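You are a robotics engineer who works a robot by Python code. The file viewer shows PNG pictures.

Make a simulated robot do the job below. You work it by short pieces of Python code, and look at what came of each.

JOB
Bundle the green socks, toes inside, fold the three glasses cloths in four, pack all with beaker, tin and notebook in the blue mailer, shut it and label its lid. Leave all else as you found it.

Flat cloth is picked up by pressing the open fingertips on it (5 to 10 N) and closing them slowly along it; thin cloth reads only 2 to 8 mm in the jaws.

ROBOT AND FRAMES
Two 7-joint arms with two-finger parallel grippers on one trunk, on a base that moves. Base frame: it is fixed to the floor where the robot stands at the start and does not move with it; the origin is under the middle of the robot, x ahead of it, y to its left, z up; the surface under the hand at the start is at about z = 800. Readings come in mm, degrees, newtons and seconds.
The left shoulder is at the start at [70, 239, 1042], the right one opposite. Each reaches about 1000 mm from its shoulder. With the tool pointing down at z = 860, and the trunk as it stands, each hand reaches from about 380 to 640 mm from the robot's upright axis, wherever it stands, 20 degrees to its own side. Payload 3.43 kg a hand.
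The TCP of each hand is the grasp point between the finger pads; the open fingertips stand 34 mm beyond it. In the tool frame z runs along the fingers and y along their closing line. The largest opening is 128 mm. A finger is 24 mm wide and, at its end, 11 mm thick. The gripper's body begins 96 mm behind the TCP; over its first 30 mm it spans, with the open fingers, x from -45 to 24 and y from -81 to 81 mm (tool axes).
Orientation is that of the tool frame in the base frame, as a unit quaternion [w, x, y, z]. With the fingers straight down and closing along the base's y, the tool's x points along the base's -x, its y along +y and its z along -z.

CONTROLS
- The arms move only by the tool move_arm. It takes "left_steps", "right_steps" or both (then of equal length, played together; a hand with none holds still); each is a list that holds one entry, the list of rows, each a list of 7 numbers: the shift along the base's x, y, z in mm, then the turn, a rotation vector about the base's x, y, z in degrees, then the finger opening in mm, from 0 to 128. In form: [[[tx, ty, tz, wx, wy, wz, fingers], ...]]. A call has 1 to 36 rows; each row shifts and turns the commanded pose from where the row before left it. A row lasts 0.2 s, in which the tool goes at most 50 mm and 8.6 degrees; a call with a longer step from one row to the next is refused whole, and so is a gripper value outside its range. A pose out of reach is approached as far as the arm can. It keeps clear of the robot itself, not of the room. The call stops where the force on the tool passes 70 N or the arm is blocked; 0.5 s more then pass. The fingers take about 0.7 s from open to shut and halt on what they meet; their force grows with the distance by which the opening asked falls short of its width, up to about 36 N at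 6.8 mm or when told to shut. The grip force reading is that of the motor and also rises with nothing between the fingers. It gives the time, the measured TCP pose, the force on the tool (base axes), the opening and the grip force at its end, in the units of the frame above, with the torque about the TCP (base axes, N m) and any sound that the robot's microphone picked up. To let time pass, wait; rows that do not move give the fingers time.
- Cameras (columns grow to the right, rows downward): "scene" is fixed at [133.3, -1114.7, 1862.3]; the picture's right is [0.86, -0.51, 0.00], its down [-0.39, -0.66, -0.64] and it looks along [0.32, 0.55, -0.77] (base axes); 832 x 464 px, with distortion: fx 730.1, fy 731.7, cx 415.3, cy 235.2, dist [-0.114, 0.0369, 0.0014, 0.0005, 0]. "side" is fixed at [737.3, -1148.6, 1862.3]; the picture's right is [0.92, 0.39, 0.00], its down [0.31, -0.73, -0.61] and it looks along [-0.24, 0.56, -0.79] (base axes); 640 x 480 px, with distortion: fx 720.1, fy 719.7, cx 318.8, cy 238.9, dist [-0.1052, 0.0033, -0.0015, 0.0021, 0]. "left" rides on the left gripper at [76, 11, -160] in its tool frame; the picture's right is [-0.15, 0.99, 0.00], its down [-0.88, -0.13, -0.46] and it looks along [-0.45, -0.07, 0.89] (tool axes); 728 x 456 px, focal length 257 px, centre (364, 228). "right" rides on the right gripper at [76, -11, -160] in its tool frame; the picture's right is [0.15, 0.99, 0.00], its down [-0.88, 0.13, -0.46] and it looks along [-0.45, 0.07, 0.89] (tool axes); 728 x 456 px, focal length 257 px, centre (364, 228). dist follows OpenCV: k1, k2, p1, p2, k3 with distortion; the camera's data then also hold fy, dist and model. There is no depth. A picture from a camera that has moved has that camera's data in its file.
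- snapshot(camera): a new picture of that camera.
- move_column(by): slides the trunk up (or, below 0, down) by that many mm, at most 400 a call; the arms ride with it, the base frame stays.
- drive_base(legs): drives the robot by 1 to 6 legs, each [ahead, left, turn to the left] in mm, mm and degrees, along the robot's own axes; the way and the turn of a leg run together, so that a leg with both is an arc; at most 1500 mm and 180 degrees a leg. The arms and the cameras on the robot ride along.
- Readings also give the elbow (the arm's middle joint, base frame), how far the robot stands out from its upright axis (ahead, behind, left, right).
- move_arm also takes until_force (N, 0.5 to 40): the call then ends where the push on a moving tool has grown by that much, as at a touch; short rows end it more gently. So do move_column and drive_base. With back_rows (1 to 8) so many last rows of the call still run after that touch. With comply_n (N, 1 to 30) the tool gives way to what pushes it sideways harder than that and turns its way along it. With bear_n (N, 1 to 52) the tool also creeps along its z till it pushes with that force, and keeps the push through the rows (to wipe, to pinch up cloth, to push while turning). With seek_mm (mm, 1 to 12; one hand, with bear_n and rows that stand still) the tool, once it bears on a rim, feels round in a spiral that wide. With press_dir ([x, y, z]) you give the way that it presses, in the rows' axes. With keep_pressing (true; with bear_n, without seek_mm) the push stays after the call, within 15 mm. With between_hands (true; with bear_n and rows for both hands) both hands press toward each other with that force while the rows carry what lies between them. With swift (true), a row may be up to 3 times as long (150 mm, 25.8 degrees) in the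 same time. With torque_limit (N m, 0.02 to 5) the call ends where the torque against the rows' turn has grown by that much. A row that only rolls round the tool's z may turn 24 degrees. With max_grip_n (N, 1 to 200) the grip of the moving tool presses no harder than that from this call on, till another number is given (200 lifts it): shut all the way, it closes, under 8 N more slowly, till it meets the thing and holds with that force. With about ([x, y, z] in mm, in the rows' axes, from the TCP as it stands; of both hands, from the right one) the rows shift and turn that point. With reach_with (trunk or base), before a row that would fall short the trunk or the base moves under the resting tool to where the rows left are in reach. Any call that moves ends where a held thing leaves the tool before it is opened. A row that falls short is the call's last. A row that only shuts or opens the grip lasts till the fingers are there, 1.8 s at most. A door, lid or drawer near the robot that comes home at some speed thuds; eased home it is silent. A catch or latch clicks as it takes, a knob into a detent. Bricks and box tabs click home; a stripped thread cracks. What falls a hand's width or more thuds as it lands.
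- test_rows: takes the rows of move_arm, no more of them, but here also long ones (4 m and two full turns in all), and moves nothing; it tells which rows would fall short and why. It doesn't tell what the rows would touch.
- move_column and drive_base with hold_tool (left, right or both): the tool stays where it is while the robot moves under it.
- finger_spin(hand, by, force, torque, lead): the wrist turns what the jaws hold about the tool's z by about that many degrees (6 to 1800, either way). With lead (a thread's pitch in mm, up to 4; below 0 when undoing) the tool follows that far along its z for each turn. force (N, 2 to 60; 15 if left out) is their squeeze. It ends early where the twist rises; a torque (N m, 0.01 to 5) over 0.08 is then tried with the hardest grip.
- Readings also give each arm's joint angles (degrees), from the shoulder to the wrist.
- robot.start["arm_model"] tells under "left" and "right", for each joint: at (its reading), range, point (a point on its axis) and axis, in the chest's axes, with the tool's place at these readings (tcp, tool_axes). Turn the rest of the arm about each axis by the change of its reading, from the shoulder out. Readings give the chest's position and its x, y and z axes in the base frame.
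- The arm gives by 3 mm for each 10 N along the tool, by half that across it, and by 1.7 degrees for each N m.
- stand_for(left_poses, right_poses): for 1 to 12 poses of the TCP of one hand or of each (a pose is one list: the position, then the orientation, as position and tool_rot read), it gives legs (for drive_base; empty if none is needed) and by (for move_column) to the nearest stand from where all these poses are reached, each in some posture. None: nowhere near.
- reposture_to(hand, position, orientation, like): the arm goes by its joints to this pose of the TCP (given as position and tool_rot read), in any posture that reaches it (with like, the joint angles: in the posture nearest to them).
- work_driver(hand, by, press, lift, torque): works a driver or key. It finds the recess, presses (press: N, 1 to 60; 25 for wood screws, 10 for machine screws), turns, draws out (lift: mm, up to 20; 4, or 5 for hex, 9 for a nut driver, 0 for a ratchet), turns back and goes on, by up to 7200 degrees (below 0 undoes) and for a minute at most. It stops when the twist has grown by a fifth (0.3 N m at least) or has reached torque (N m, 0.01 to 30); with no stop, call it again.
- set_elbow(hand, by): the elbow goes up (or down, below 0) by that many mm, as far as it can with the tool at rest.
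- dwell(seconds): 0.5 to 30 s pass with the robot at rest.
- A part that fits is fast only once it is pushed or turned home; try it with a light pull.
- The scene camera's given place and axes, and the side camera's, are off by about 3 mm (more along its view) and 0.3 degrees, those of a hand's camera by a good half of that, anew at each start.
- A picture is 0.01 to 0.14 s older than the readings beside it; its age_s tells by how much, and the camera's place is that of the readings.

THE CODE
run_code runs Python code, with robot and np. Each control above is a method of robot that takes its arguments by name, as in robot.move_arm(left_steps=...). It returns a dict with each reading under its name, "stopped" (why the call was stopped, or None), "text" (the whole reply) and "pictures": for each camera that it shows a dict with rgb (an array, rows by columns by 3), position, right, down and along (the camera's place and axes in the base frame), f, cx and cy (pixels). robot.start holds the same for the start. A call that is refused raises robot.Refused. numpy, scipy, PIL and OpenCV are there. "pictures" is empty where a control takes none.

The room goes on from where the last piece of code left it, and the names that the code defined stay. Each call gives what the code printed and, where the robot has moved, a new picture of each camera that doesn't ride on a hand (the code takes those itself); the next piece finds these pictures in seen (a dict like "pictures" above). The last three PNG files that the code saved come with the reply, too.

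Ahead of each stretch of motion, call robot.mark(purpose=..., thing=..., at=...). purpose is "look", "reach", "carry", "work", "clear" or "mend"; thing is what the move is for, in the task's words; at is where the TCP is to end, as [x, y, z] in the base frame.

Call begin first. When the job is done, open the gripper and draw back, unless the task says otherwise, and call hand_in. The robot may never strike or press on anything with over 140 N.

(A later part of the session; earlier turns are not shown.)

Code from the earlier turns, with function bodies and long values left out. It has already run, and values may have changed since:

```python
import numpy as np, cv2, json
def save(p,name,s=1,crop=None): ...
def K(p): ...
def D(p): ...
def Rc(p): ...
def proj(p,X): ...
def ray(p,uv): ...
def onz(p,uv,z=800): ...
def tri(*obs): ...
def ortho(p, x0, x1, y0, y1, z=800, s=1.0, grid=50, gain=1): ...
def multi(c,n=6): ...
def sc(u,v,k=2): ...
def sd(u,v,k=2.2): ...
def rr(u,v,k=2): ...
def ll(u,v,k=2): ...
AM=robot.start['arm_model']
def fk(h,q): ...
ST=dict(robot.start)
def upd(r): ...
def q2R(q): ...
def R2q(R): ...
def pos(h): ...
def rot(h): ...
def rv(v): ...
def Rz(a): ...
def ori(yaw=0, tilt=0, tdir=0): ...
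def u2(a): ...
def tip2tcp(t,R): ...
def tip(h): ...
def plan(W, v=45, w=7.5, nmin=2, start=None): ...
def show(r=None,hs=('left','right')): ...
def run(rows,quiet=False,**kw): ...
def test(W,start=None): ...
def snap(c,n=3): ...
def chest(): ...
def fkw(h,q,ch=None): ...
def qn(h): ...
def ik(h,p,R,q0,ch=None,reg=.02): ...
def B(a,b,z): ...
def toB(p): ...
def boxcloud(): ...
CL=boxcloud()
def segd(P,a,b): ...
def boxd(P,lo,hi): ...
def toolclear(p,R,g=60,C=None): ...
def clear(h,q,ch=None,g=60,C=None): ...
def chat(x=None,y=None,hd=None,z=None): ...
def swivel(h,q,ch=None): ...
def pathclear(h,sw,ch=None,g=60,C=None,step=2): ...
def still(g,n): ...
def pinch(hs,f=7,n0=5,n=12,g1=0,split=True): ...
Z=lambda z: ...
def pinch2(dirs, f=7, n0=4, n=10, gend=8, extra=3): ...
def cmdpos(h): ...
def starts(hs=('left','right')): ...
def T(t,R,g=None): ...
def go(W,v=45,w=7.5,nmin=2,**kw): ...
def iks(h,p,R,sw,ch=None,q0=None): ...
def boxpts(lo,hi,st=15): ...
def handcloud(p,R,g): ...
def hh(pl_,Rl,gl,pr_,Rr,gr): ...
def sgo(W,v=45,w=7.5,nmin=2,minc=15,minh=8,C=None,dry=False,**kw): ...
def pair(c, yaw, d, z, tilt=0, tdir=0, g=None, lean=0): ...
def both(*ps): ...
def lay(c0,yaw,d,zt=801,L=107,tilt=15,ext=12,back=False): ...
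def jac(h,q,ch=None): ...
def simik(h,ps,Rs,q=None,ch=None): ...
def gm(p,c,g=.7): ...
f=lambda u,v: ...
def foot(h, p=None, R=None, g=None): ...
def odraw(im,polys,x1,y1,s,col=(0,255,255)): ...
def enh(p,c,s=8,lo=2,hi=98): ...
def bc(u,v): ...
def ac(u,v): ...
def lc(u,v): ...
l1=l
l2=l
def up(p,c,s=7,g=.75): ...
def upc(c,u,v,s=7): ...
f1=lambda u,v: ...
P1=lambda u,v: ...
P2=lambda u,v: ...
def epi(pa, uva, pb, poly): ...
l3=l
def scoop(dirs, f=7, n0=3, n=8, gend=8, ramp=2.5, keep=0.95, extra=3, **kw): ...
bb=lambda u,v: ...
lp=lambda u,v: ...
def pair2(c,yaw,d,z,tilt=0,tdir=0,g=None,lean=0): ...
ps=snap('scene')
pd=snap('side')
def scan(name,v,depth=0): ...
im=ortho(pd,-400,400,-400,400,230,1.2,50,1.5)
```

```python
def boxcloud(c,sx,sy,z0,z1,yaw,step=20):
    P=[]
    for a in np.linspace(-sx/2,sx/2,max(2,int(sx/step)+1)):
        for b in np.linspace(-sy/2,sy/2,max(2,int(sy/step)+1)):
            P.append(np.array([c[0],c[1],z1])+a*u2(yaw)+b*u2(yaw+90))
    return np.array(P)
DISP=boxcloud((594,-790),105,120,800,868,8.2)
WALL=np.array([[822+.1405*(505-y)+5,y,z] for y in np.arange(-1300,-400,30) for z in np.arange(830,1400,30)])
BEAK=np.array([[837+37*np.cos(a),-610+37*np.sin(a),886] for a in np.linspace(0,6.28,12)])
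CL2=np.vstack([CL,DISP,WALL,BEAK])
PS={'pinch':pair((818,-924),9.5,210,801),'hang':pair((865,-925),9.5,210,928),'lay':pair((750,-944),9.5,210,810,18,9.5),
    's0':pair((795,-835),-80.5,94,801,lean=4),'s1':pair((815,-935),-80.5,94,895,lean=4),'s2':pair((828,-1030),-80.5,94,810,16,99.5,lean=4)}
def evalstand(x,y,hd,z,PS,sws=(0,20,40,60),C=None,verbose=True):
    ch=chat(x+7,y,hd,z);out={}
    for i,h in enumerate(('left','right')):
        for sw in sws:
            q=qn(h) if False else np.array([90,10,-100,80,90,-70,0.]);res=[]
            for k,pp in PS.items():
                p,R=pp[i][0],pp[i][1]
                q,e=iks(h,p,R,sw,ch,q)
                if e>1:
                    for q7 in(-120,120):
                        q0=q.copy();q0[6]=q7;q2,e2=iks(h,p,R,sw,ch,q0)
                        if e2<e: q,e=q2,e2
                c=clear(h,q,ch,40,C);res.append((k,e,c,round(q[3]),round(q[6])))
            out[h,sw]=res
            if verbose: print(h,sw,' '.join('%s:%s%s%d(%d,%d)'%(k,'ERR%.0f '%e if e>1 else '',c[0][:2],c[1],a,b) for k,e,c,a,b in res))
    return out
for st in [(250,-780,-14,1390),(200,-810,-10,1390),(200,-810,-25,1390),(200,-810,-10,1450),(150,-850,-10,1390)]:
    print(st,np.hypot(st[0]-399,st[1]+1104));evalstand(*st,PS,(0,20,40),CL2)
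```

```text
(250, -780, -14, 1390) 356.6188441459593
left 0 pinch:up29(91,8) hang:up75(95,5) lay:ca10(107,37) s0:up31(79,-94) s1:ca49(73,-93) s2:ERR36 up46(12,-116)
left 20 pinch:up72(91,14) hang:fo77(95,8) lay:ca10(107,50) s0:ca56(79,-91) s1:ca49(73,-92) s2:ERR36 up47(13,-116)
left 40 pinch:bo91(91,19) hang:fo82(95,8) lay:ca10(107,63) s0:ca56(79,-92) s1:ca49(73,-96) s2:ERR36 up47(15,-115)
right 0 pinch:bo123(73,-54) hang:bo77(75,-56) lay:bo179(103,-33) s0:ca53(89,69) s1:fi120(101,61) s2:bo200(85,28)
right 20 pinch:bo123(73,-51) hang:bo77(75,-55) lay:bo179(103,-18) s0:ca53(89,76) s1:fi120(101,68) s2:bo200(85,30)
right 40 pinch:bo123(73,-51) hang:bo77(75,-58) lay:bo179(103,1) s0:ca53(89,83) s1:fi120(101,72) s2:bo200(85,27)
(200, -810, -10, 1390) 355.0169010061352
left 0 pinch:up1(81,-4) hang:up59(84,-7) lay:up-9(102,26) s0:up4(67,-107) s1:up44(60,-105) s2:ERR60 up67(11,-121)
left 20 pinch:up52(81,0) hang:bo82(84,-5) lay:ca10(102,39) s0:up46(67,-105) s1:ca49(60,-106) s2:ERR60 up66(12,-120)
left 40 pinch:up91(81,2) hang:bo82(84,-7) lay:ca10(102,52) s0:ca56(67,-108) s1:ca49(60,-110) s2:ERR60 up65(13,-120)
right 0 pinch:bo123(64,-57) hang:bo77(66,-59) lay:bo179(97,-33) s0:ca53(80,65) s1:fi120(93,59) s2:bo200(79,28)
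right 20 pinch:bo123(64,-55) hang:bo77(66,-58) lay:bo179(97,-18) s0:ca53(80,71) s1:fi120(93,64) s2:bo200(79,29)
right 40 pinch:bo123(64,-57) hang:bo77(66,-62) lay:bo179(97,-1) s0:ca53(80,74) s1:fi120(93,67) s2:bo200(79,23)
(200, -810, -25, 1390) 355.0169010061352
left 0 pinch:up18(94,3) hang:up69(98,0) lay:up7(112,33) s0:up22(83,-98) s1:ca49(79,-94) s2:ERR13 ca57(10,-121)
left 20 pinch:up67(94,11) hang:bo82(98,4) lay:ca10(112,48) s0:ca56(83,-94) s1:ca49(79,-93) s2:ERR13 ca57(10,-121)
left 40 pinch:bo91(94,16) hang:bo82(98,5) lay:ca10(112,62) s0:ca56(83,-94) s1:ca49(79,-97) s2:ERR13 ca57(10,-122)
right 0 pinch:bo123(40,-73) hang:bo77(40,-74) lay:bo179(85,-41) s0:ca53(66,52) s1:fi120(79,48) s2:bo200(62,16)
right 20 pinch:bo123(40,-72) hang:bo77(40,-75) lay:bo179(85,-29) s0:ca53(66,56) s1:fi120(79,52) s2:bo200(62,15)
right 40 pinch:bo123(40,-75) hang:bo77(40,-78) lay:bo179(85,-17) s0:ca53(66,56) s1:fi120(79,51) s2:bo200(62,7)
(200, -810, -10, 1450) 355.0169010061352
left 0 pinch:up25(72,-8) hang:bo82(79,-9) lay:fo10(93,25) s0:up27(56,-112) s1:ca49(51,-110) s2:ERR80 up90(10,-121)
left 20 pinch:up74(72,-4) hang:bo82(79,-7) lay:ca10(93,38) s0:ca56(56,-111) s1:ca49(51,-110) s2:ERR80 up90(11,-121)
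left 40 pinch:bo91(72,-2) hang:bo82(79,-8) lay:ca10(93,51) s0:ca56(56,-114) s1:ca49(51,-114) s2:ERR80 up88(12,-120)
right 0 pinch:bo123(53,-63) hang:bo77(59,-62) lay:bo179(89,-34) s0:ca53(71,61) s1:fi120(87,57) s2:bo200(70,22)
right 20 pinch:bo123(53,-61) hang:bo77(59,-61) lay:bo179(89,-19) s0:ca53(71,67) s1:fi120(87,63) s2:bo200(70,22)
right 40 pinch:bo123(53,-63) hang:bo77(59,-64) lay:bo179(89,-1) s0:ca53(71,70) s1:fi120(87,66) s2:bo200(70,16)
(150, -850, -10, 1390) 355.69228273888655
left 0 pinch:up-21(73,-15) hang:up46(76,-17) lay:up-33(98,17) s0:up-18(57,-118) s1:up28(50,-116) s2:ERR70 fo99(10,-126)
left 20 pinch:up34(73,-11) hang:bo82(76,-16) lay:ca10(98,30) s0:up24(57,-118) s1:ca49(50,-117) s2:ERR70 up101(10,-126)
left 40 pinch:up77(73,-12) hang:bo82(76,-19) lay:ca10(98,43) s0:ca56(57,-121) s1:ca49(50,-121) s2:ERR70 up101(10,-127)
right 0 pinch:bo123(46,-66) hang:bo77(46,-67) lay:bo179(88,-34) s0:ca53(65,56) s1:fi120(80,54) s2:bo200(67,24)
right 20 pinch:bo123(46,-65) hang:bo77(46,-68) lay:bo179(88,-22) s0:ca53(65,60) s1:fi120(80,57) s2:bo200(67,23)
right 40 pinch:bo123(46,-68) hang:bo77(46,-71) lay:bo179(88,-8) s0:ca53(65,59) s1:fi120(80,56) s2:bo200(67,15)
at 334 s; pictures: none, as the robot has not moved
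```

```python
PS={'pinch':pair((818,-924),9.5,210,801),'hang':pair((870,-925),9.5,210,928),'lay':pair((758,-944),9.5,210,810,15,9.5),
    's0':pair((828,-1045),-80.5,94,801,lean=4),'s1':pair((812,-940),-80.5,94,895,lean=4),'s2':pair((796,-845),-80.5,94,810,16,-80.5,lean=4)}
for st in [(245,-785,-20,1390),(245,-785,-20,1350),(220,-800,-22,1370)]:
    print(st,np.hypot(st[0]-399,st[1]+1104));evalstand(*st,PS,(0,20,40),CL2)
print(swivel('left',qn('left')),swivel('right',qn('right')))
ch=chat(252,-785,-20,1390)
def ev1(h,ws,ch,sws=(0,20,40),C=None,g=60):
    for sw in sws:
        q=np.array([90,10,-100,80,90,-70,0.]);res=[]
        for k,w in ws.items():
            q,e=iks(h,w[0],w[1],sw,ch,q)
            if e>1:
                for q7 in(-120,120):
                    q0=q.copy();q0[6]=q7;q2,e2=iks(h,w[0],w[1],sw,ch,q0)
                    if e2<e: q,e=q2,e2
            c=clear(h,q,ch,g,C);res.append('%s:%s%s%d(%d,%d)'%(k,'ERR%.0f '%e if e>1 else '',c[0][:2],c[1],q[3],q[6]))
        print(h,sw,' '.join(res))
CW=np.vstack([CL,DISP,WALL])
ws={'nb':T((890,-722,803),ori(8)),'bk':T((837,-610,840),ori(8)),'bk2':T((837,-610,840),ori(60)),'tin':T((560,-1000,803),ori(30)),'box':T(B(-104,-80,10),ori(8)),'box2':T(B(-104,80,10),ori(8))}
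ev1('left',ws,ch,C=CW);ev1('right',ws,ch,C=CW)
```

```text
(245, -785, -20, 1390) 354.22732813830163
left 0 pinch:up33(95,10) hang:fo77(99,6) lay:up27(109,36) s0:up27(39,-106) s1:ca53(79,-89) s2:up32(92,-95)
left 20 pinch:up76(95,17) hang:fo66(99,10) lay:ca30(109,49) s0:up47(39,-106) s1:ca53(79,-88) s2:ca57(92,-88)
left 40 pinch:fo90(95,24) hang:fo69(99,11) lay:ca30(109,62) s0:ca52(39,-110) s1:ca53(79,-91) s2:ca57(92,-82)
right 0 pinch:bo123(65,-59) hang:bo72(65,-62) lay:bo181(94,-39) s0:bo169(83,40) s1:fi121(95,57) s2:ca15(79,69)
right 20 pinch:bo123(65,-57) hang:bo72(65,-61) lay:bo181(94,-27) s0:bo169(83,46) s1:fi121(95,63) s2:ca15(79,75)
right 40 pinch:bo123(65,-58) hang:bo72(65,-65) lay:bo181(94,-12) s0:bo169(83,50) s1:fi121(95,66) s2:ca15(79,79)
(245, -785, -20, 1350) 354.22732813830163
left 0 pinch:up11(100,11) hang:up52(102,7) lay:up4(114,37) s0:up5(47,-101) s1:up43(82,-87) s2:up9(97,-92)
left 20 pinch:up52(100,18) hang:fo66(102,10) lay:ca30(114,49) s0:up29(47,-102) s1:ca53(82,-87) s2:up52(97,-86)
left 40 pinch:up84(100,24) hang:fo71(102,10) lay:ca30(114,62) s0:up49(47,-105) s1:ca53(82,-91) s2:ca57(97,-81)
right 0 pinch:bo123(71,-57) hang:bo72(68,-60) lay:bo181(99,-38) s0:bo169(88,42) s1:fi121(99,58) s2:ca15(84,70)
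right 20 pinch:bo123(71,-54) hang:bo72(68,-60) lay:bo181(99,-26) s0:bo169(88,48) s1:fi121(99,63) s2:ca15(84,76)
right 40 pinch:bo123(71,-56) hang:bo72(68,-64) lay:bo181(99,-13) s0:bo169(88,51) s1:fi121(99,65) s2:ca15(84,80)
(220, -800, -22, 1370) 352.7846368537043
left 0 pinch:up13(97,7) hang:up60(99,3) lay:up7(112,32) s0:up15(43,-106) s1:up51(80,-91) s2:up12(92,-98)
left 20 pinch:up60(97,14) hang:bo77(99,6) lay:ca30(112,46) s0:up38(43,-106) s1:ca53(80,-90) s2:ca57(92,-93)
left 40 pinch:bo91(97,19) hang:bo77(99,6) lay:ca30(112,59) s0:ca52(43,-110) s1:ca53(80,-94) s2:ca57(92,-89)
right 0 pinch:bo123(58,-63) hang:bo72(55,-66) lay:bo181(90,-41) s0:bo169(78,38) s1:fi121(90,54) s2:ca15(73,64)
right 20 pinch:bo123(58,-62) hang:bo72(55,-67) lay:bo181(90,-30) s0:bo169(78,43) s1:fi121(90,58) s2:ca15(73,70)
right 40 pinch:bo123(58,-64) hang:bo72(55,-70) lay:bo181(90,-19) s0:bo169(78,44) s1:fi121(90,59) s2:ca15(73,72)
20.29302061595327 4.104210747484737
left 0 nb:up34(87,78) bk:up28(105,76) bk2:up28(105,128) tin:up16(99,160) box:up-63(142,118) box2:bo12(139,29)
left 20 nb:fo59(87,83) bk:up85(105,84) bk2:bo53(105,136) tin:up68(99,169) box:fo-49(142,138) box2:bo12(139,47)
left 40 nb:fo51(87,87) bk:fo75(105,92) bk2:bo53(105,144) tin:ERR1 bo83(98,171) box:fo-45(142,157) box2:bo12(139,67)
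right 0 nb:ERR39 bo92(37,37) bk:ERR68 fo74(54,52) bk2:ERR68 fo74(54,0) tin:bo82(117,49) box:ERR1 bo12(93,99) box2:ERR70 fo27(82,65)
right 20 nb:ERR39 bo93(37,37) bk:ERR68 fo76(54,52) bk2:ERR68 fo76(54,0) tin:bo82(117,62) box:ERR2 bo11(93,99) box2:ERR70 fo27(82,65)
right 40 nb:ERR40 bo93(37,38) bk:ERR68 fo78(54,52) bk2:ERR68 fo78(54,0) tin:bo82(117,77) box:ERR3 bo11(94,100) box2:ERR70 fo27(82,66)
at 334 s; pictures: none, as the robot has not moved
```

```python
def dry(W,v=45,w=7.5,nmin=2,C=None,ch=None,q0=None,start=None):
    rows=plan(W,v,w,nmin,start or starts());out={}
    for h in W:
        p,Rs=plan.poses[h];qs=simik(h,p,Rs,None if q0 is None else q0[h],ch)
        cl=[(clear(h,q,ch,rows[h][max(k-1,0)][6],C),k) for k,q in enumerate(qs)]
        m=min(cl,key=lambda a:a[0][1]);Q=np.array(qs);lo,hi=np.array(AM[h]['range']).T
        print(h,'N',len(p)-1,'min',m,'sw %.0f->%.0f'%(swivel(h,qs[0],ch),swivel(h,qs[-1],ch)),'qend',np.round(qs[-1]),'margin',np.round(np.minimum(Q-lo,hi-Q).min(0)))
        out[h]=qs[-1]
    return out
W=both(pair((588,72),-80,150,960,g=38),pair((586,72),-30,195,1110,g=40),pair((586,66),29.5,210,1240,g=42))
qe=dry(W)
sgo(W,dry=True)
for h in qe: print(h,np.round(fkw(h,qe[h])[2]))
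```

```text
left N 18 min (('body', 251), 0) sw 20->22 qend [ 123.   34. -114.  113.  113.  -77.   10.] margin [47. 34. 31. 31. 51. 38. 52.]
right N 18 min (('upper', 67), 0) sw 4->4 qend [102.  16. -89.  84. 101. -95. -51.] margin [68. 31. 40. 37. 63. 20. 79.]
left sw 20 min ('body', 251) row 0 of 18 maxerr 0.0 qend [ 120.5   34.8 -111.5  112.8  111.8  -78.3   10.5]
right sw 4 min ('upper', 66) row 0 of 18 maxerr 0.0 qend [101.9  16.2 -89.9  84.2 101.  -94.4 -51.1]
hands (('wrist', 55), 2)
left [[  73.  166. 1391.]
 [  73.  242. 1391.]
 [ 163.  315. 1447.]
 [ 393.  459. 1578.]
 [ 458.  368. 1565.]
 [ 533.  158. 1512.]
 [ 532.  158. 1457.]]
right [[  73. -161. 1391.]
 [  73. -237. 1392.]
 [ 194. -273. 1417.]
 [ 485. -325. 1477.]
 [ 553. -237. 1493.]
 [ 636.  -24. 1512.]
 [ 636.  -24. 1457.]]
at 334 s; pictures: scene, side
```

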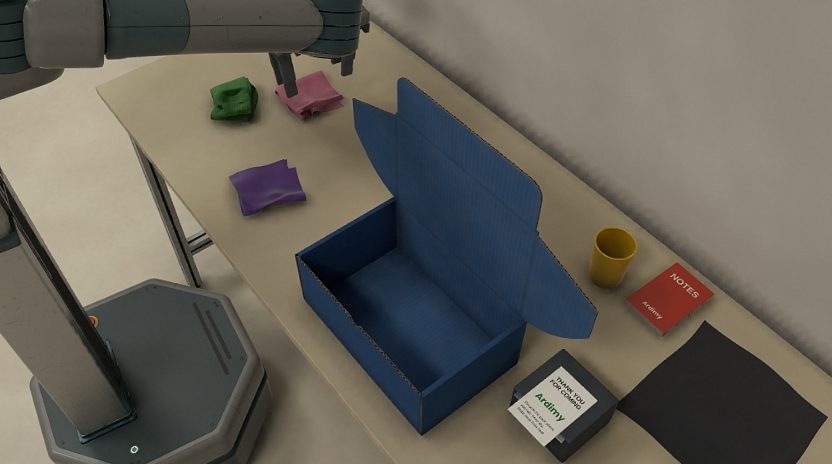

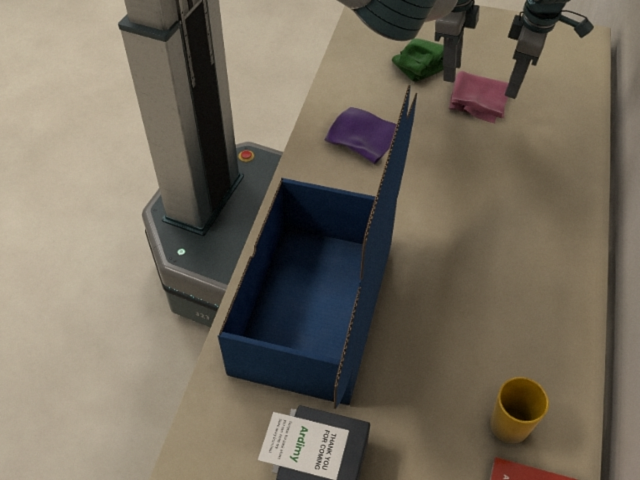

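```python
robot.mark(purpose='reach',thing='black glasses cloth',at=[818,-924,835])
sgo(W,quiet=True)
show()
r=upd(robot.drive_base(legs=[[170,-400,-20]]));show(r);print(ST['robot x, y, heading'],ST['chest position'])
dl=snap('left');dr=snap('right');save(dl,'a.png',2);save(dr,'b.png',2)
```

```text
left sw 20 min ('body', 251) row 0 of 18 maxerr 0.0 qend [ 120.5   34.8 -111.5  112.8  111.8  -78.3   10.5]
right sw 4 min ('upper', 66) row 0 of 18 maxerr 0.0 qend [101.9  16.2 -89.9  84.2 101.  -94.4 -51.1]
hands (('wrist', 55), 2)
left [ 535.   158.3 1274. ] z [-0.0, 0.0, -1.0] y [0.87, 0.49, -0.0] F [-0.3, 0.1, -0.6] w 40.9 gf 0.0 elb [389.0, 459.0, 1578.0] q [122.3, 34.7, -113.7, 113.3, 112.7, -76.7, 9.8]
right [ 638.1  -25.1 1273.8] z [-0.01, 0.0, -1.0] y [-0.87, -0.5, 0.0] F [0.3, 0.1, -0.6] w 40.9 gf 0.0 elb [482.0, -327.0, 1475.0] q [101.4, 16.2, -88.8, 84.5, 100.7, -95.2, -50.8]
t 341.8 stopped: None
left [ 658.6 -446.3 1274.2] z [0.0, 0.0, -1.0] y [0.98, 0.18, 0.0] F [-0.2, 0.6, -0.2] w 40.9 gf 0.1 elb [618.0, -115.0, 1578.0] q [122.3, 34.7, -113.7, 113.4, 112.7, -76.7, 9.9]
right [ 697.6 -652.9 1274.2] z [-0.0, 0.0, -1.0] y [-0.98, -0.19, 0.0] F [0.7, 0.1, -0.5] w 40.9 gf 0.0 elb [453.0, -889.0, 1476.0] q [101.4, 16.1, -88.8, 84.4, 100.7, -95.2, -50.7]
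[105.5, -426.4, -18.6] [107.9, -425.1, 1391.2]
at 342 s; pictures: scene, side, a.png, b.png
```

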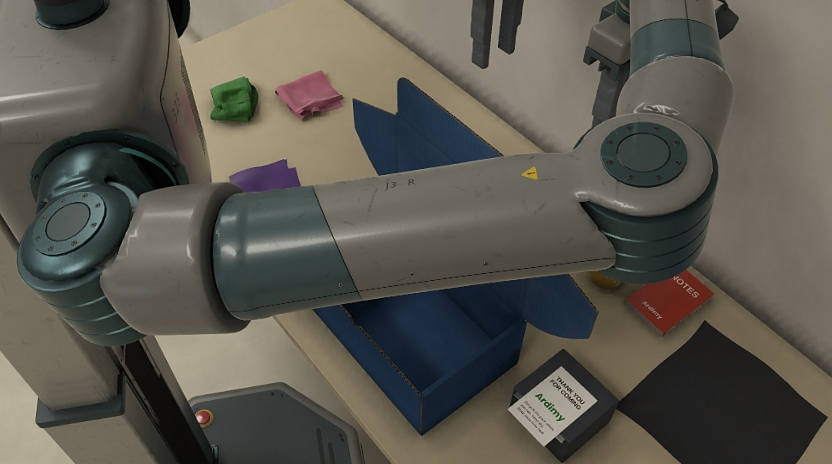

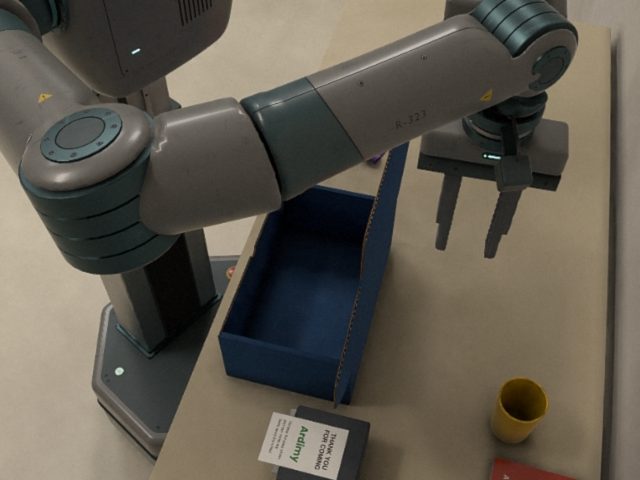

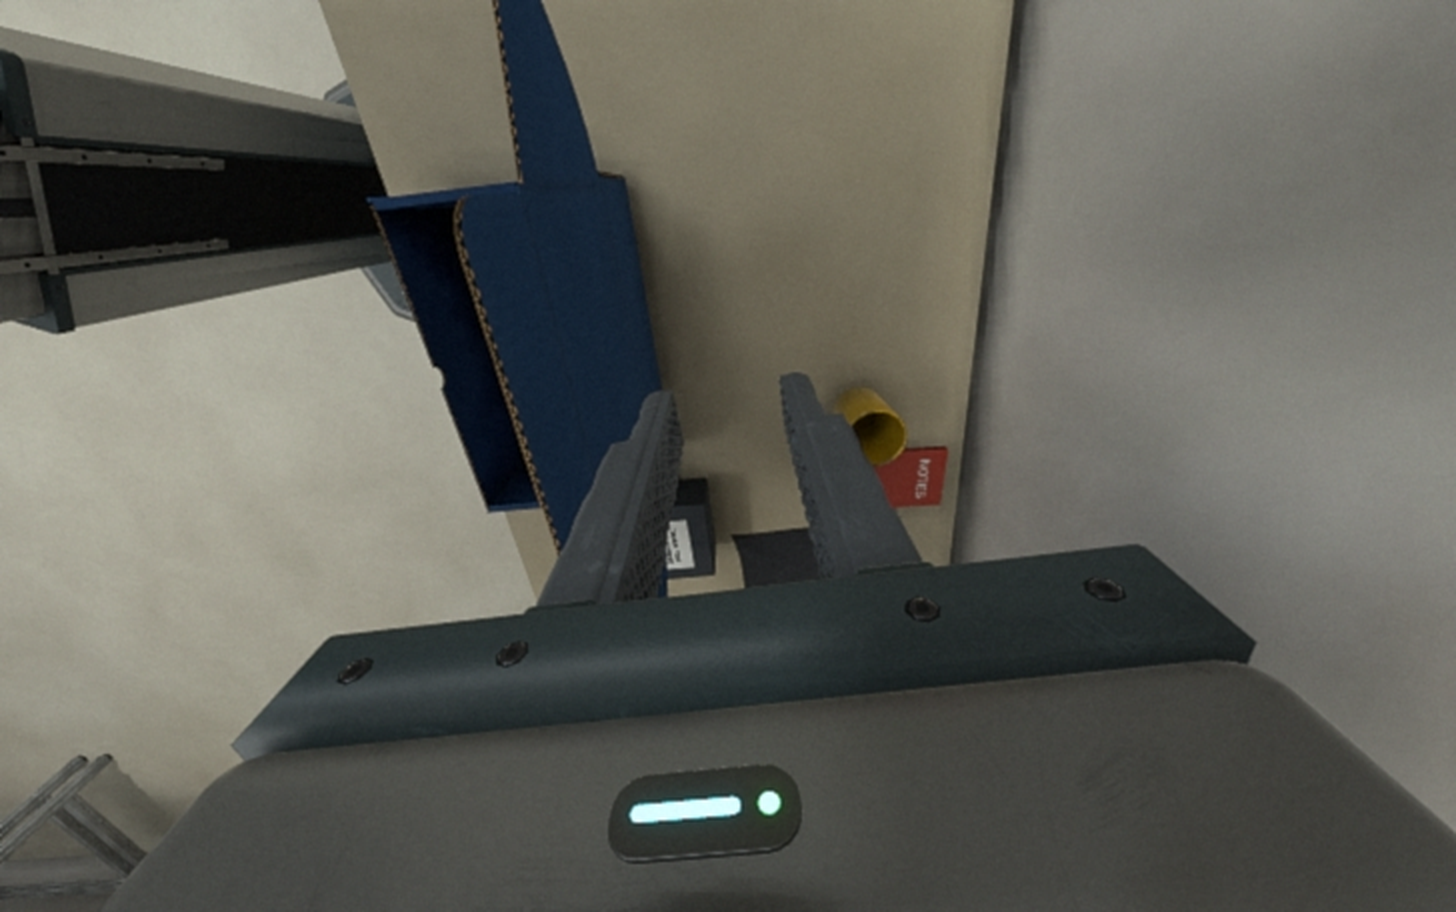

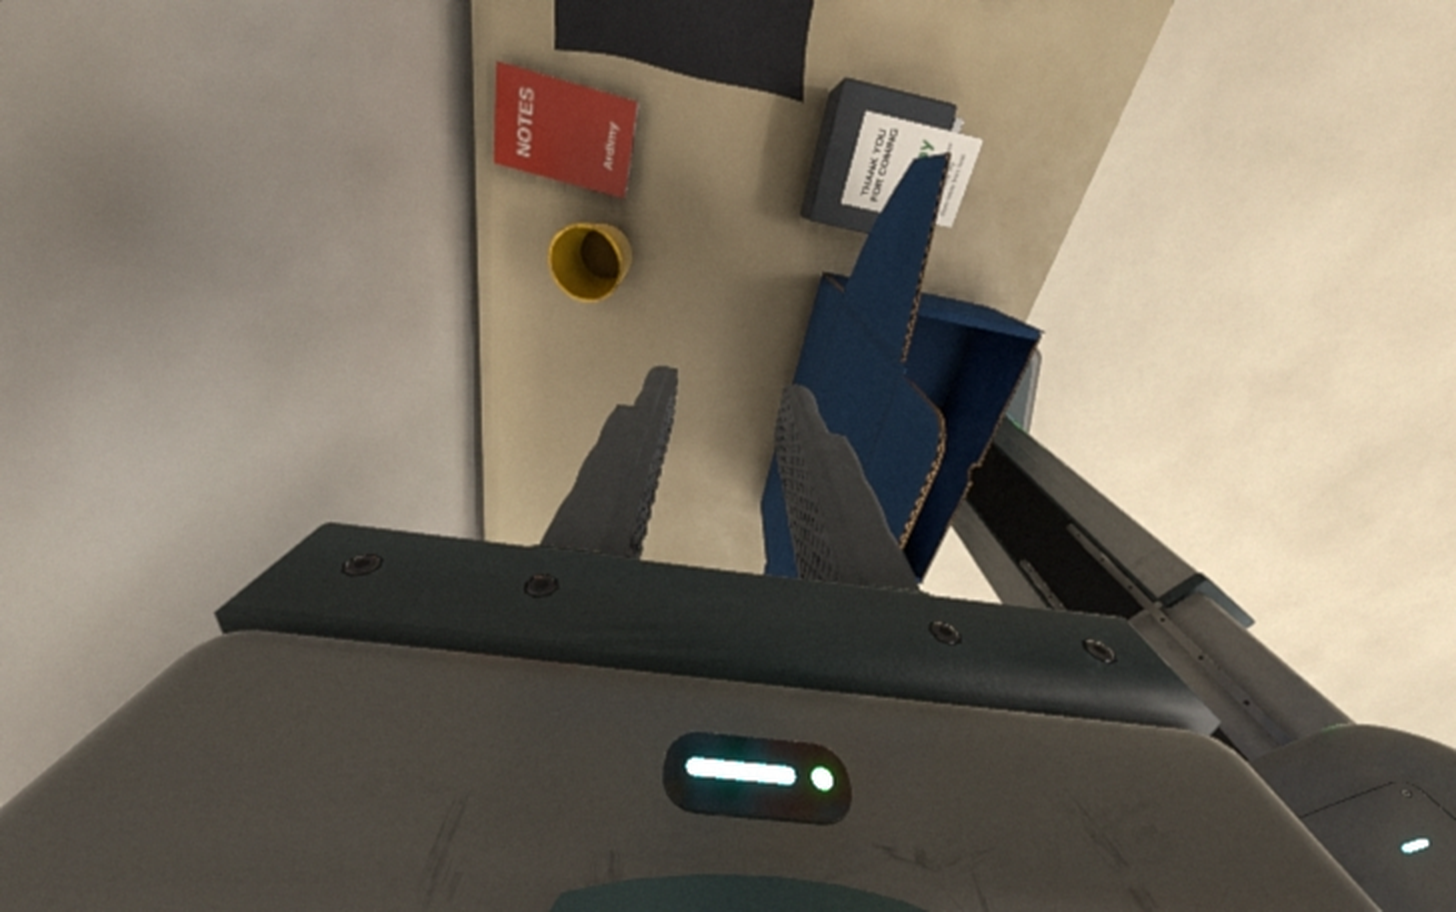

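```python
def leg_to(x,y,hd):
    x0,y0,h0=ST['robot x, y, heading'];th=np.radians(hd-h0);d=(Rz(-h0)@np.array([x-x0,y-y0,0]))[:2]
    V=np.eye(2) if abs(th)<1e-4 else np.array([[np.sin(th),-(1-np.cos(th))],[1-np.cos(th),np.sin(th)]])/th
    a=np.linalg.solve(V,d);return [float(a[0]),float(a[1]),float(hd-h0)]
print(onz(dr,(402,50)),onz(dr,(277,24)),onz(dl,(366,267.5)),onz(dr,(411,137)),onz(dl,(312.5,88.5)))
lg=leg_to(243,-782,-20);print(lg)
robot.mark(purpose='reach',thing='black glasses cloth',at=[818,-924,835])
r=upd(robot.drive_base(legs=[lg]));show(r);print(ST['robot x, y, heading'],ST['chest position'])
el=snap('left');er=snap('right');save(el,'a.png',2);save(er,'b.png',2)
```

```text
[ 675.9 -830.2  800. ] [ 924.9 -788.2  800. ] [ 680.1 -827.6  800. ] [ 589.2 -681.1  800. ] [ 544.9 -358.6  800. ]
[247.30970119111782, -290.1771080928794, -1.3999999999999986]
t 345.1 stopped: None
left [ 785.1 -825.  1274.3] z [0.0, 0.0, -1.0] y [0.99, 0.16, 0.0] F [-0.7, 0.3, -0.2] w 40.9 gf 0.0 elb [752.0, -493.0, 1578.0] q [122.3, 34.7, -113.7, 113.4, 112.7, -76.7, 9.9]
right [  819.3 -1032.3  1274.3] z [-0.0, 0.0, -1.0] y [-0.99, -0.16, 0.0] F [0.8, 0.1, -0.1] w 40.9 gf 0.1 elb [569.0, -1263.0, 1476.0] q [101.4, 16.1, -88.8, 84.5, 100.7, -95.2, -50.6]
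[226.2, -790.8, -20.1] [235.0, -791.2, 1391.2]
at 345 s; pictures: scene, side, a.png, b.png
```

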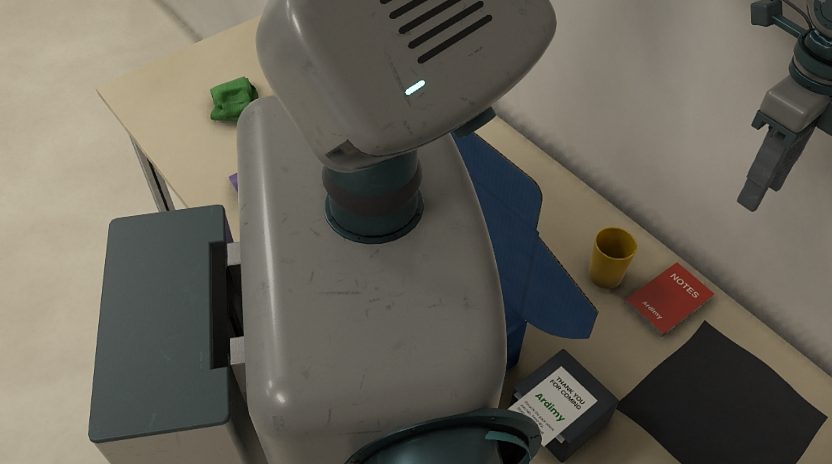

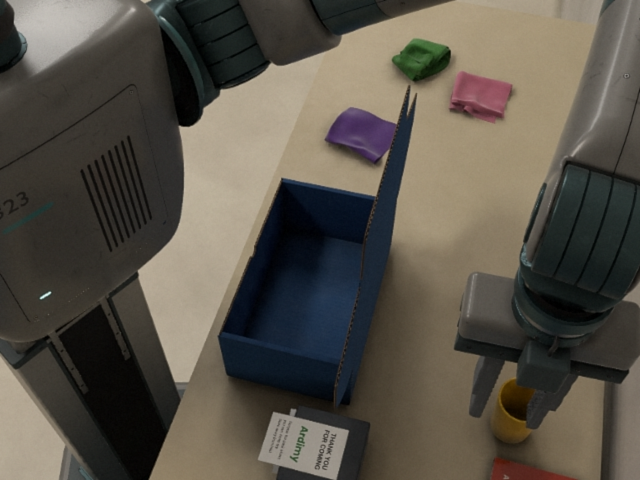

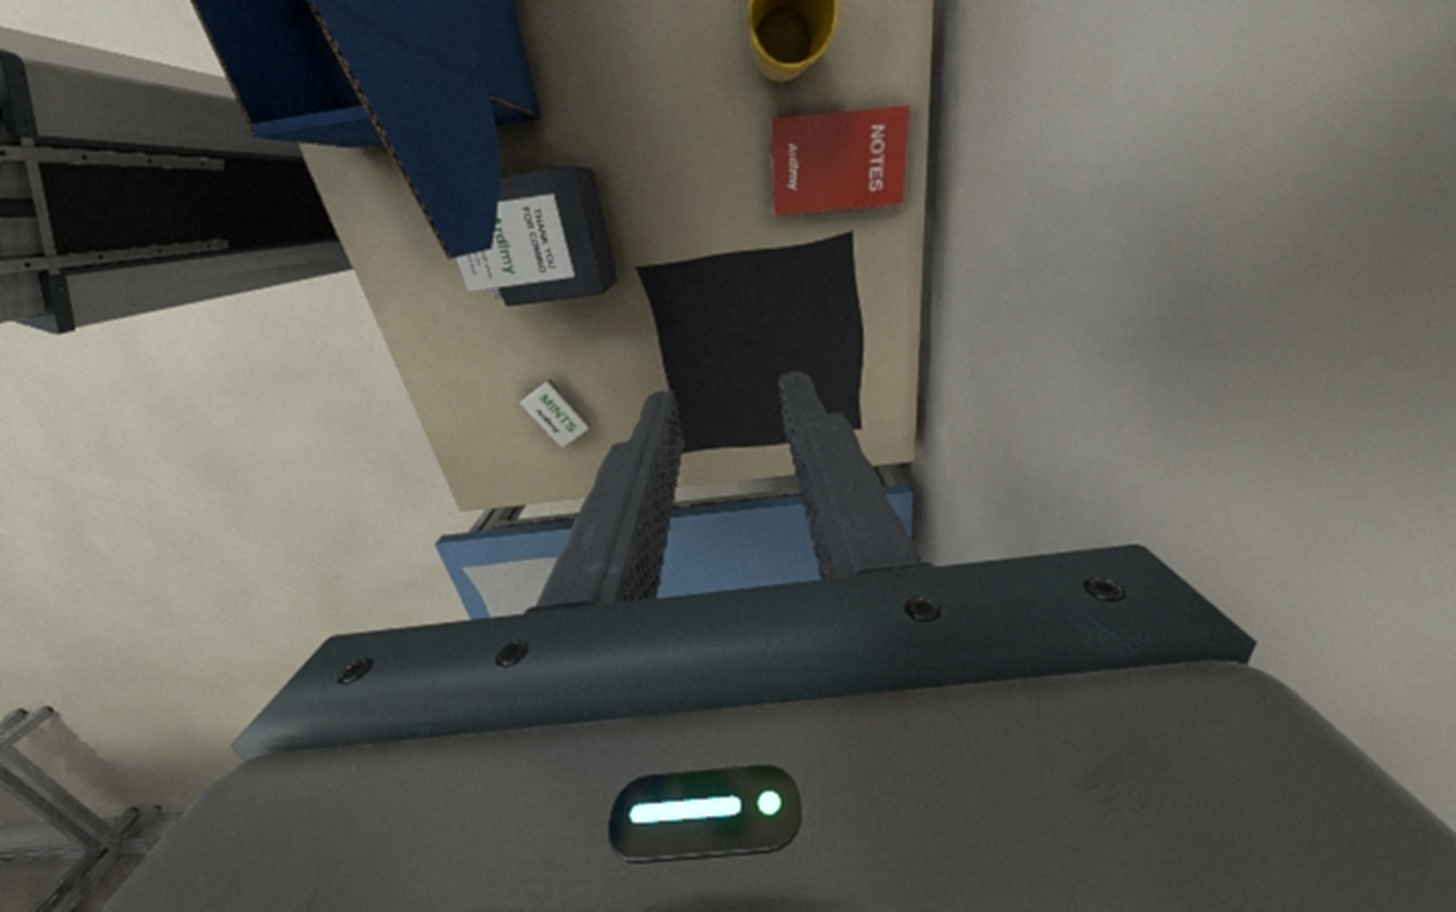

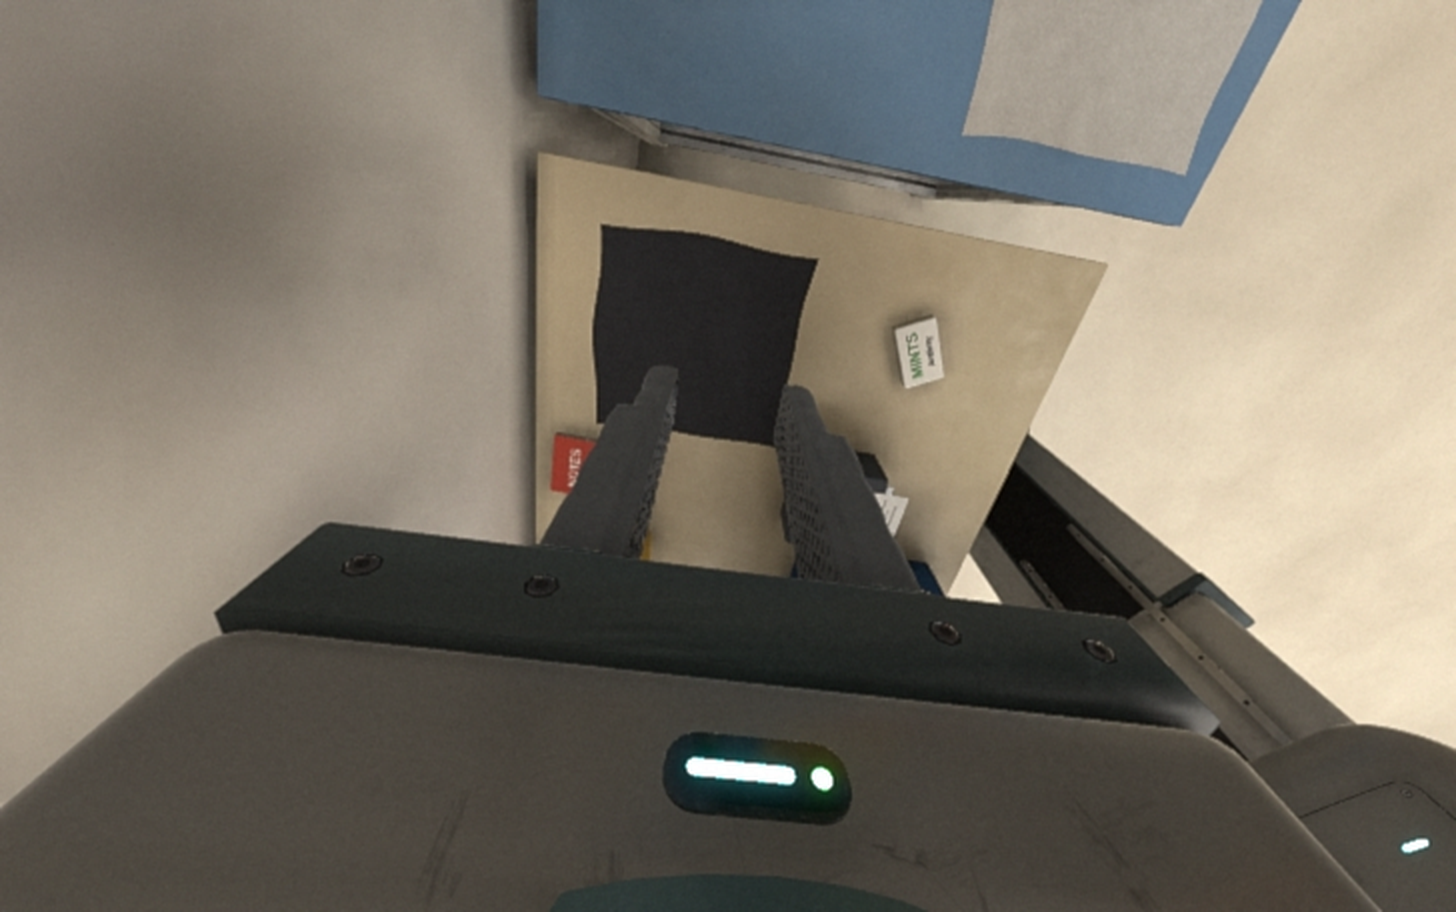

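```python
a=ortho(el,480,1040,-1150,-650,800.6,1.6,50,1.5);b=ortho(er,480,1040,-1150,-650,800.6,1.6,50,1.5)
save(np.hstack([a,b]),'a.png')
for nm,p,uv in [('NL',el,(318.5,133.5)),('FL',el,(426,116)),('FR',el,(430.5,214)),('FR',er,(301,112.5)),('NR',er,(409,130)),('FL',er,(298.5,211)),('table FR',er,(553.5,132)),('table BR',er,(269,76.5)),('table FR',el,(229.5,255.5))]:
    print(nm,onz(p,uv,800.6))
print(tri((el,(218,272)),(er,(590,113))))
```

```text
NL [ 680.5 -826.9  800.6]
FL [ 926.5 -786.   800.6]
FR [  968.8 -1028.2   800.6]
FR [  966.6 -1030.3   800.6]
NR [  720.9 -1070.8   800.6]
FL [ 924.7 -790.   800.6]
table FR [  398.9 -1170.2   800.6]
table BR [ 1045.4 -1078.3   800.6]
table FR [  397.  -1169.1   800.6]
(array([  347.9, -1229.5,   801.3]), [0.4, 0.6])
at 345 s; pictures: a.png
```

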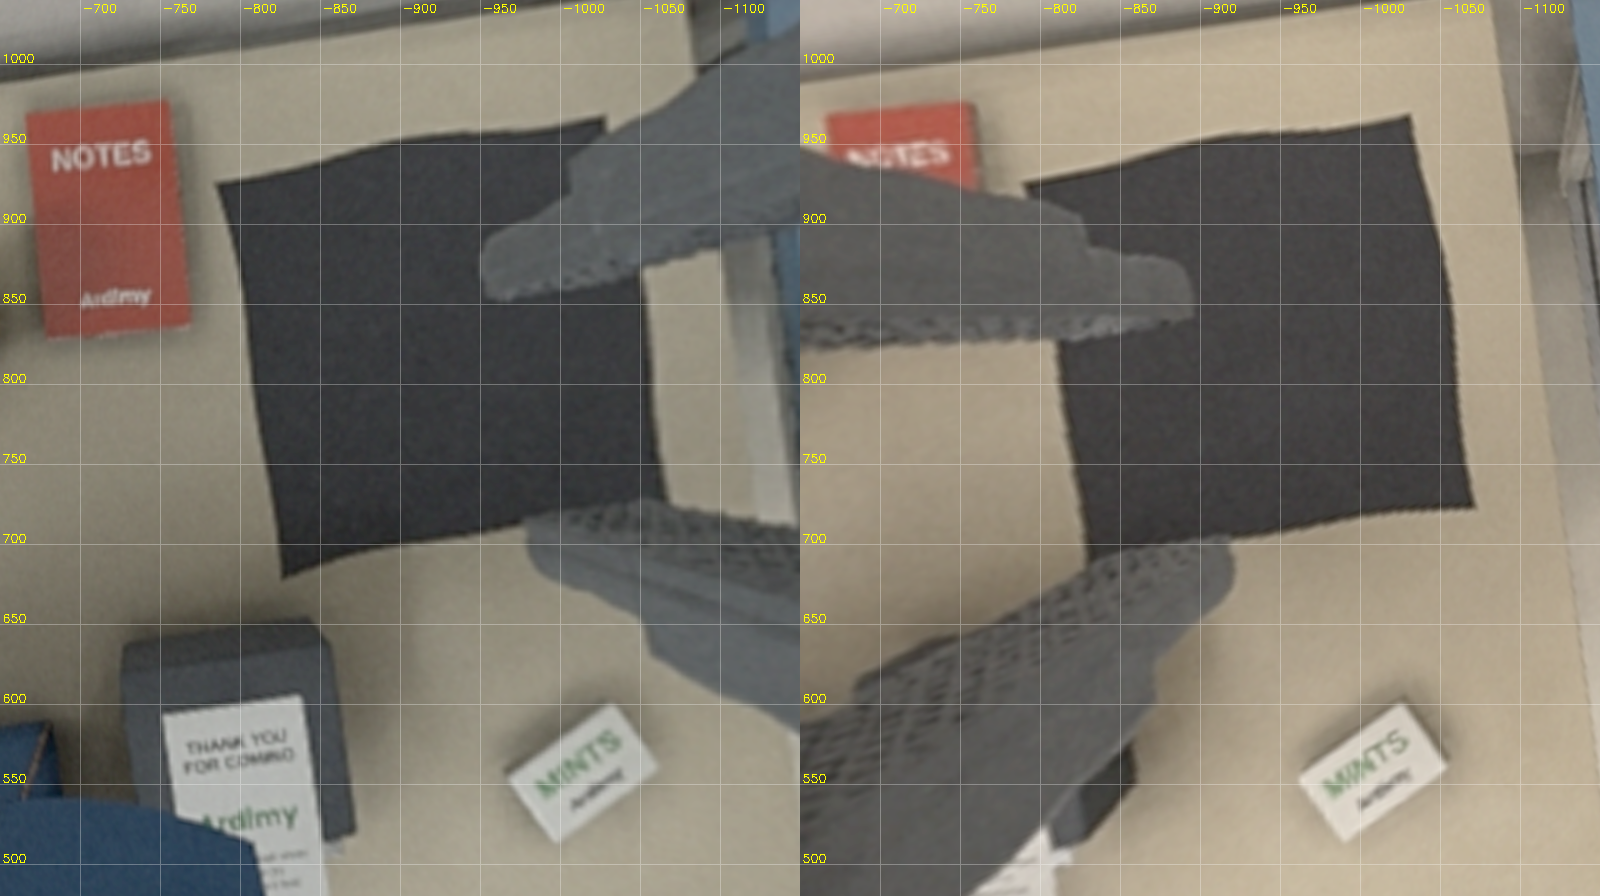

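```python
print(tri((dr,(474,76.5)),(el,(226,127))),tri((dr,(458,79)),(el,(245,124))))
cb=(823.5,-931.8)
W=both(pair((815,-931),9.5,211,1000,g=41),pair(cb,9.5,211,860,g=40),pair(cb,9.5,211,804,g=40))
dry(W,C=CL2)
robot.mark(purpose='reach',thing='black glasses cloth',at=[823,-932,835])
sgo(W,C=CL2)
fl=snap('left');fr=snap('right')
a=odraw(ortho(fl,650,1000,-950,-730,800.6,2.4,50,1.6),foot('left'),1000,-730,2.4);b=odraw(ortho(fr,650,1000,-1130,-910,800.6,2.4,50,1.6),foot('right'),1000,-910,2.4)
save(np.hstack([a,b]),'a.png')
```

```text
(array([ 604.8, -788.1, 1075.1]), [1.6, 1.2]) (array([ 603.1, -789.6, 1011. ]), [0.8, 0.6])
left N 11 min (('fore', 93), 8) sw 22->31 qend [  81.   24. -130.   93.   76.  -48.   16.] margin [ 48.  47.  17.  29.  51.  38. 154.]
right N 11 min (('body', 121), 9) sw 3->5 qend [  68.    7. -103.   59.   78.  -65.  -62.] margin [ 69.  30.  44.  57.  63.  20. 110.]
left sw 22 min ('upper', 77) row 11 of 11 maxerr 0.0 qend [  75.8   27.1 -120.7   91.9   72.9  -54.5   13.5]
right sw 3 min ('body', 119) row 10 of 11 maxerr 0.0 qend [  67.     6.9 -102.    58.2   77.1  -65.9  -63.1]
hands (('wrist', 111), 0)
t 348.4 stopped: None
left [ 805.8 -829.   837.5] z [0.0, 0.0, -1.0] y [0.99, 0.16, 0.0] F [-0.4, -0.3, 0.4] w 40.9 gf 0.1 elb [794.0, -567.0, 1291.0] q [77.9, 26.1, -124.2, 92.6, 73.8, -51.9, 14.9]
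right [  840.5 -1036.8   837.9] z [-0.0, -0.0, -1.0] y [-0.99, -0.16, 0.0] F [0.3, 0.3, 0.1] w 40.9 gf 0.0 elb [576.0, -1195.0, 1224.0] q [67.9, 7.1, -103.7, 59.5, 77.9, -65.3, -61.9]
  | left joints allow a turn about the tool's z of: [190.0, -170.0]
  | right joints allow a turn about the tool's z of: [240.0, -110.0]
at 348 s; pictures: scene, side, a.png
```

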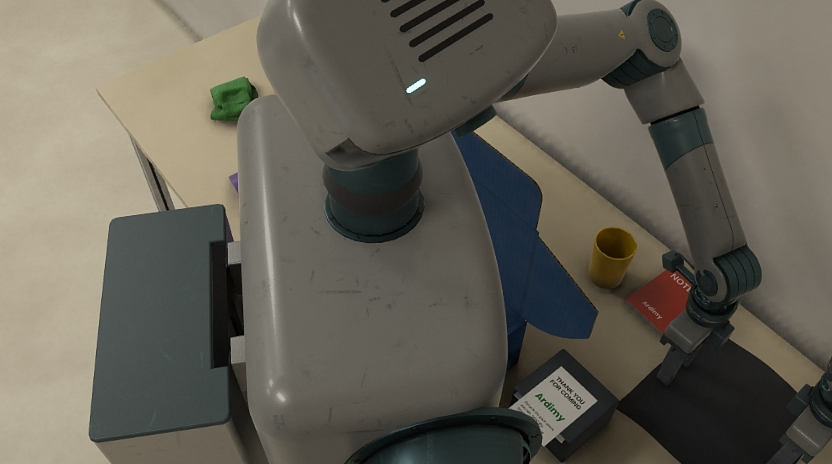

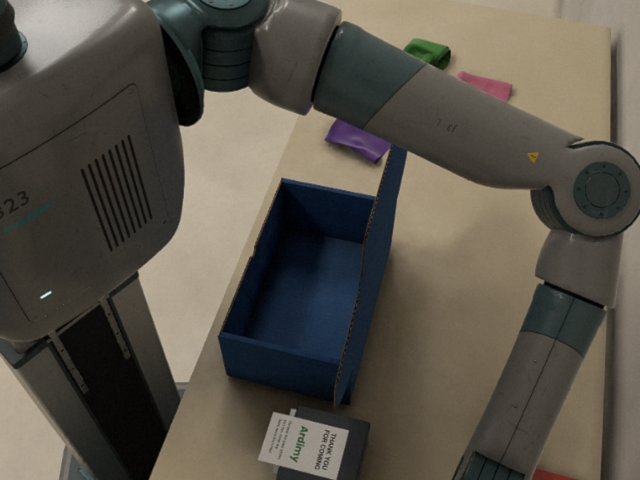

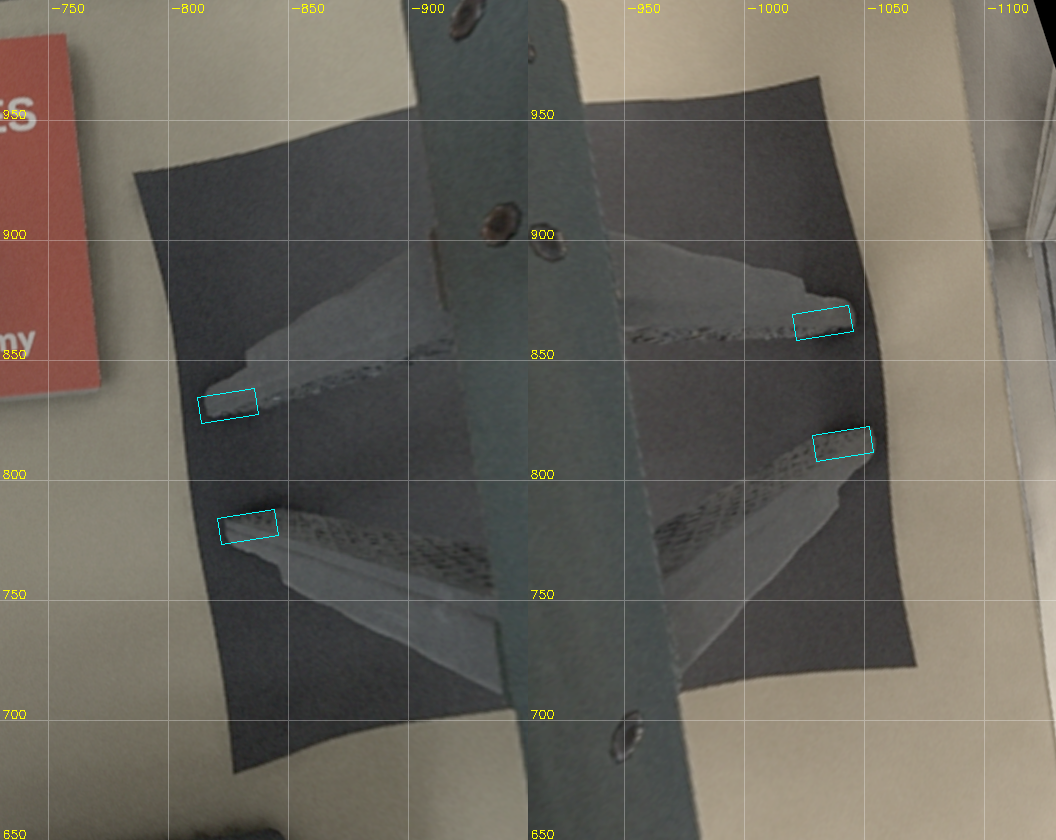

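```python
robot.mark(purpose='work',thing='black glasses cloth',at=[823,-932,835])
r=pinch2({'left':[0,0,0],'right':[0,0,0]},f=7.5,n0=5,n=9)
fl=snap('left');fr=snap('right')
save(np.hstack([up(fl,(180,60,550,300),2.2,.6),up(fr,(180,60,550,300),2.2,.6)]),'a.png')
```

```text
t 352.1 stopped: None
left [ 806.3 -829.5  835.3] z [-0.0, 0.0, -1.0] y [0.99, 0.16, 0.0] F [-0.5, 0.1, 7.6] w 1.9 gf 30.9 elb [793.0, -568.0, 1288.0] q [77.5, 25.9, -123.9, 91.7, 74.1, -52.1, 14.4]
right [  841.4 -1036.5   834.7] z [0.0, -0.0, -1.0] y [-0.99, -0.16, -0.0] F [1.2, 0.3, 7.9] w 1.9 gf 34.4 elb [576.0, -1192.0, 1221.0] q [67.4, 6.7, -103.4, 58.5, 77.4, -65.0, -62.2]
  | left_mean force: [0.13, 0.23, 6.98]
  | right_mean force: [0.0, -0.04, 6.63]
  | left joints allow a turn about the tool's z of: [190.0, -170.0]
  | right joints allow a turn about the tool's z of: [240.0, -110.0]
at 352 s; pictures: scene, side, a.png
```

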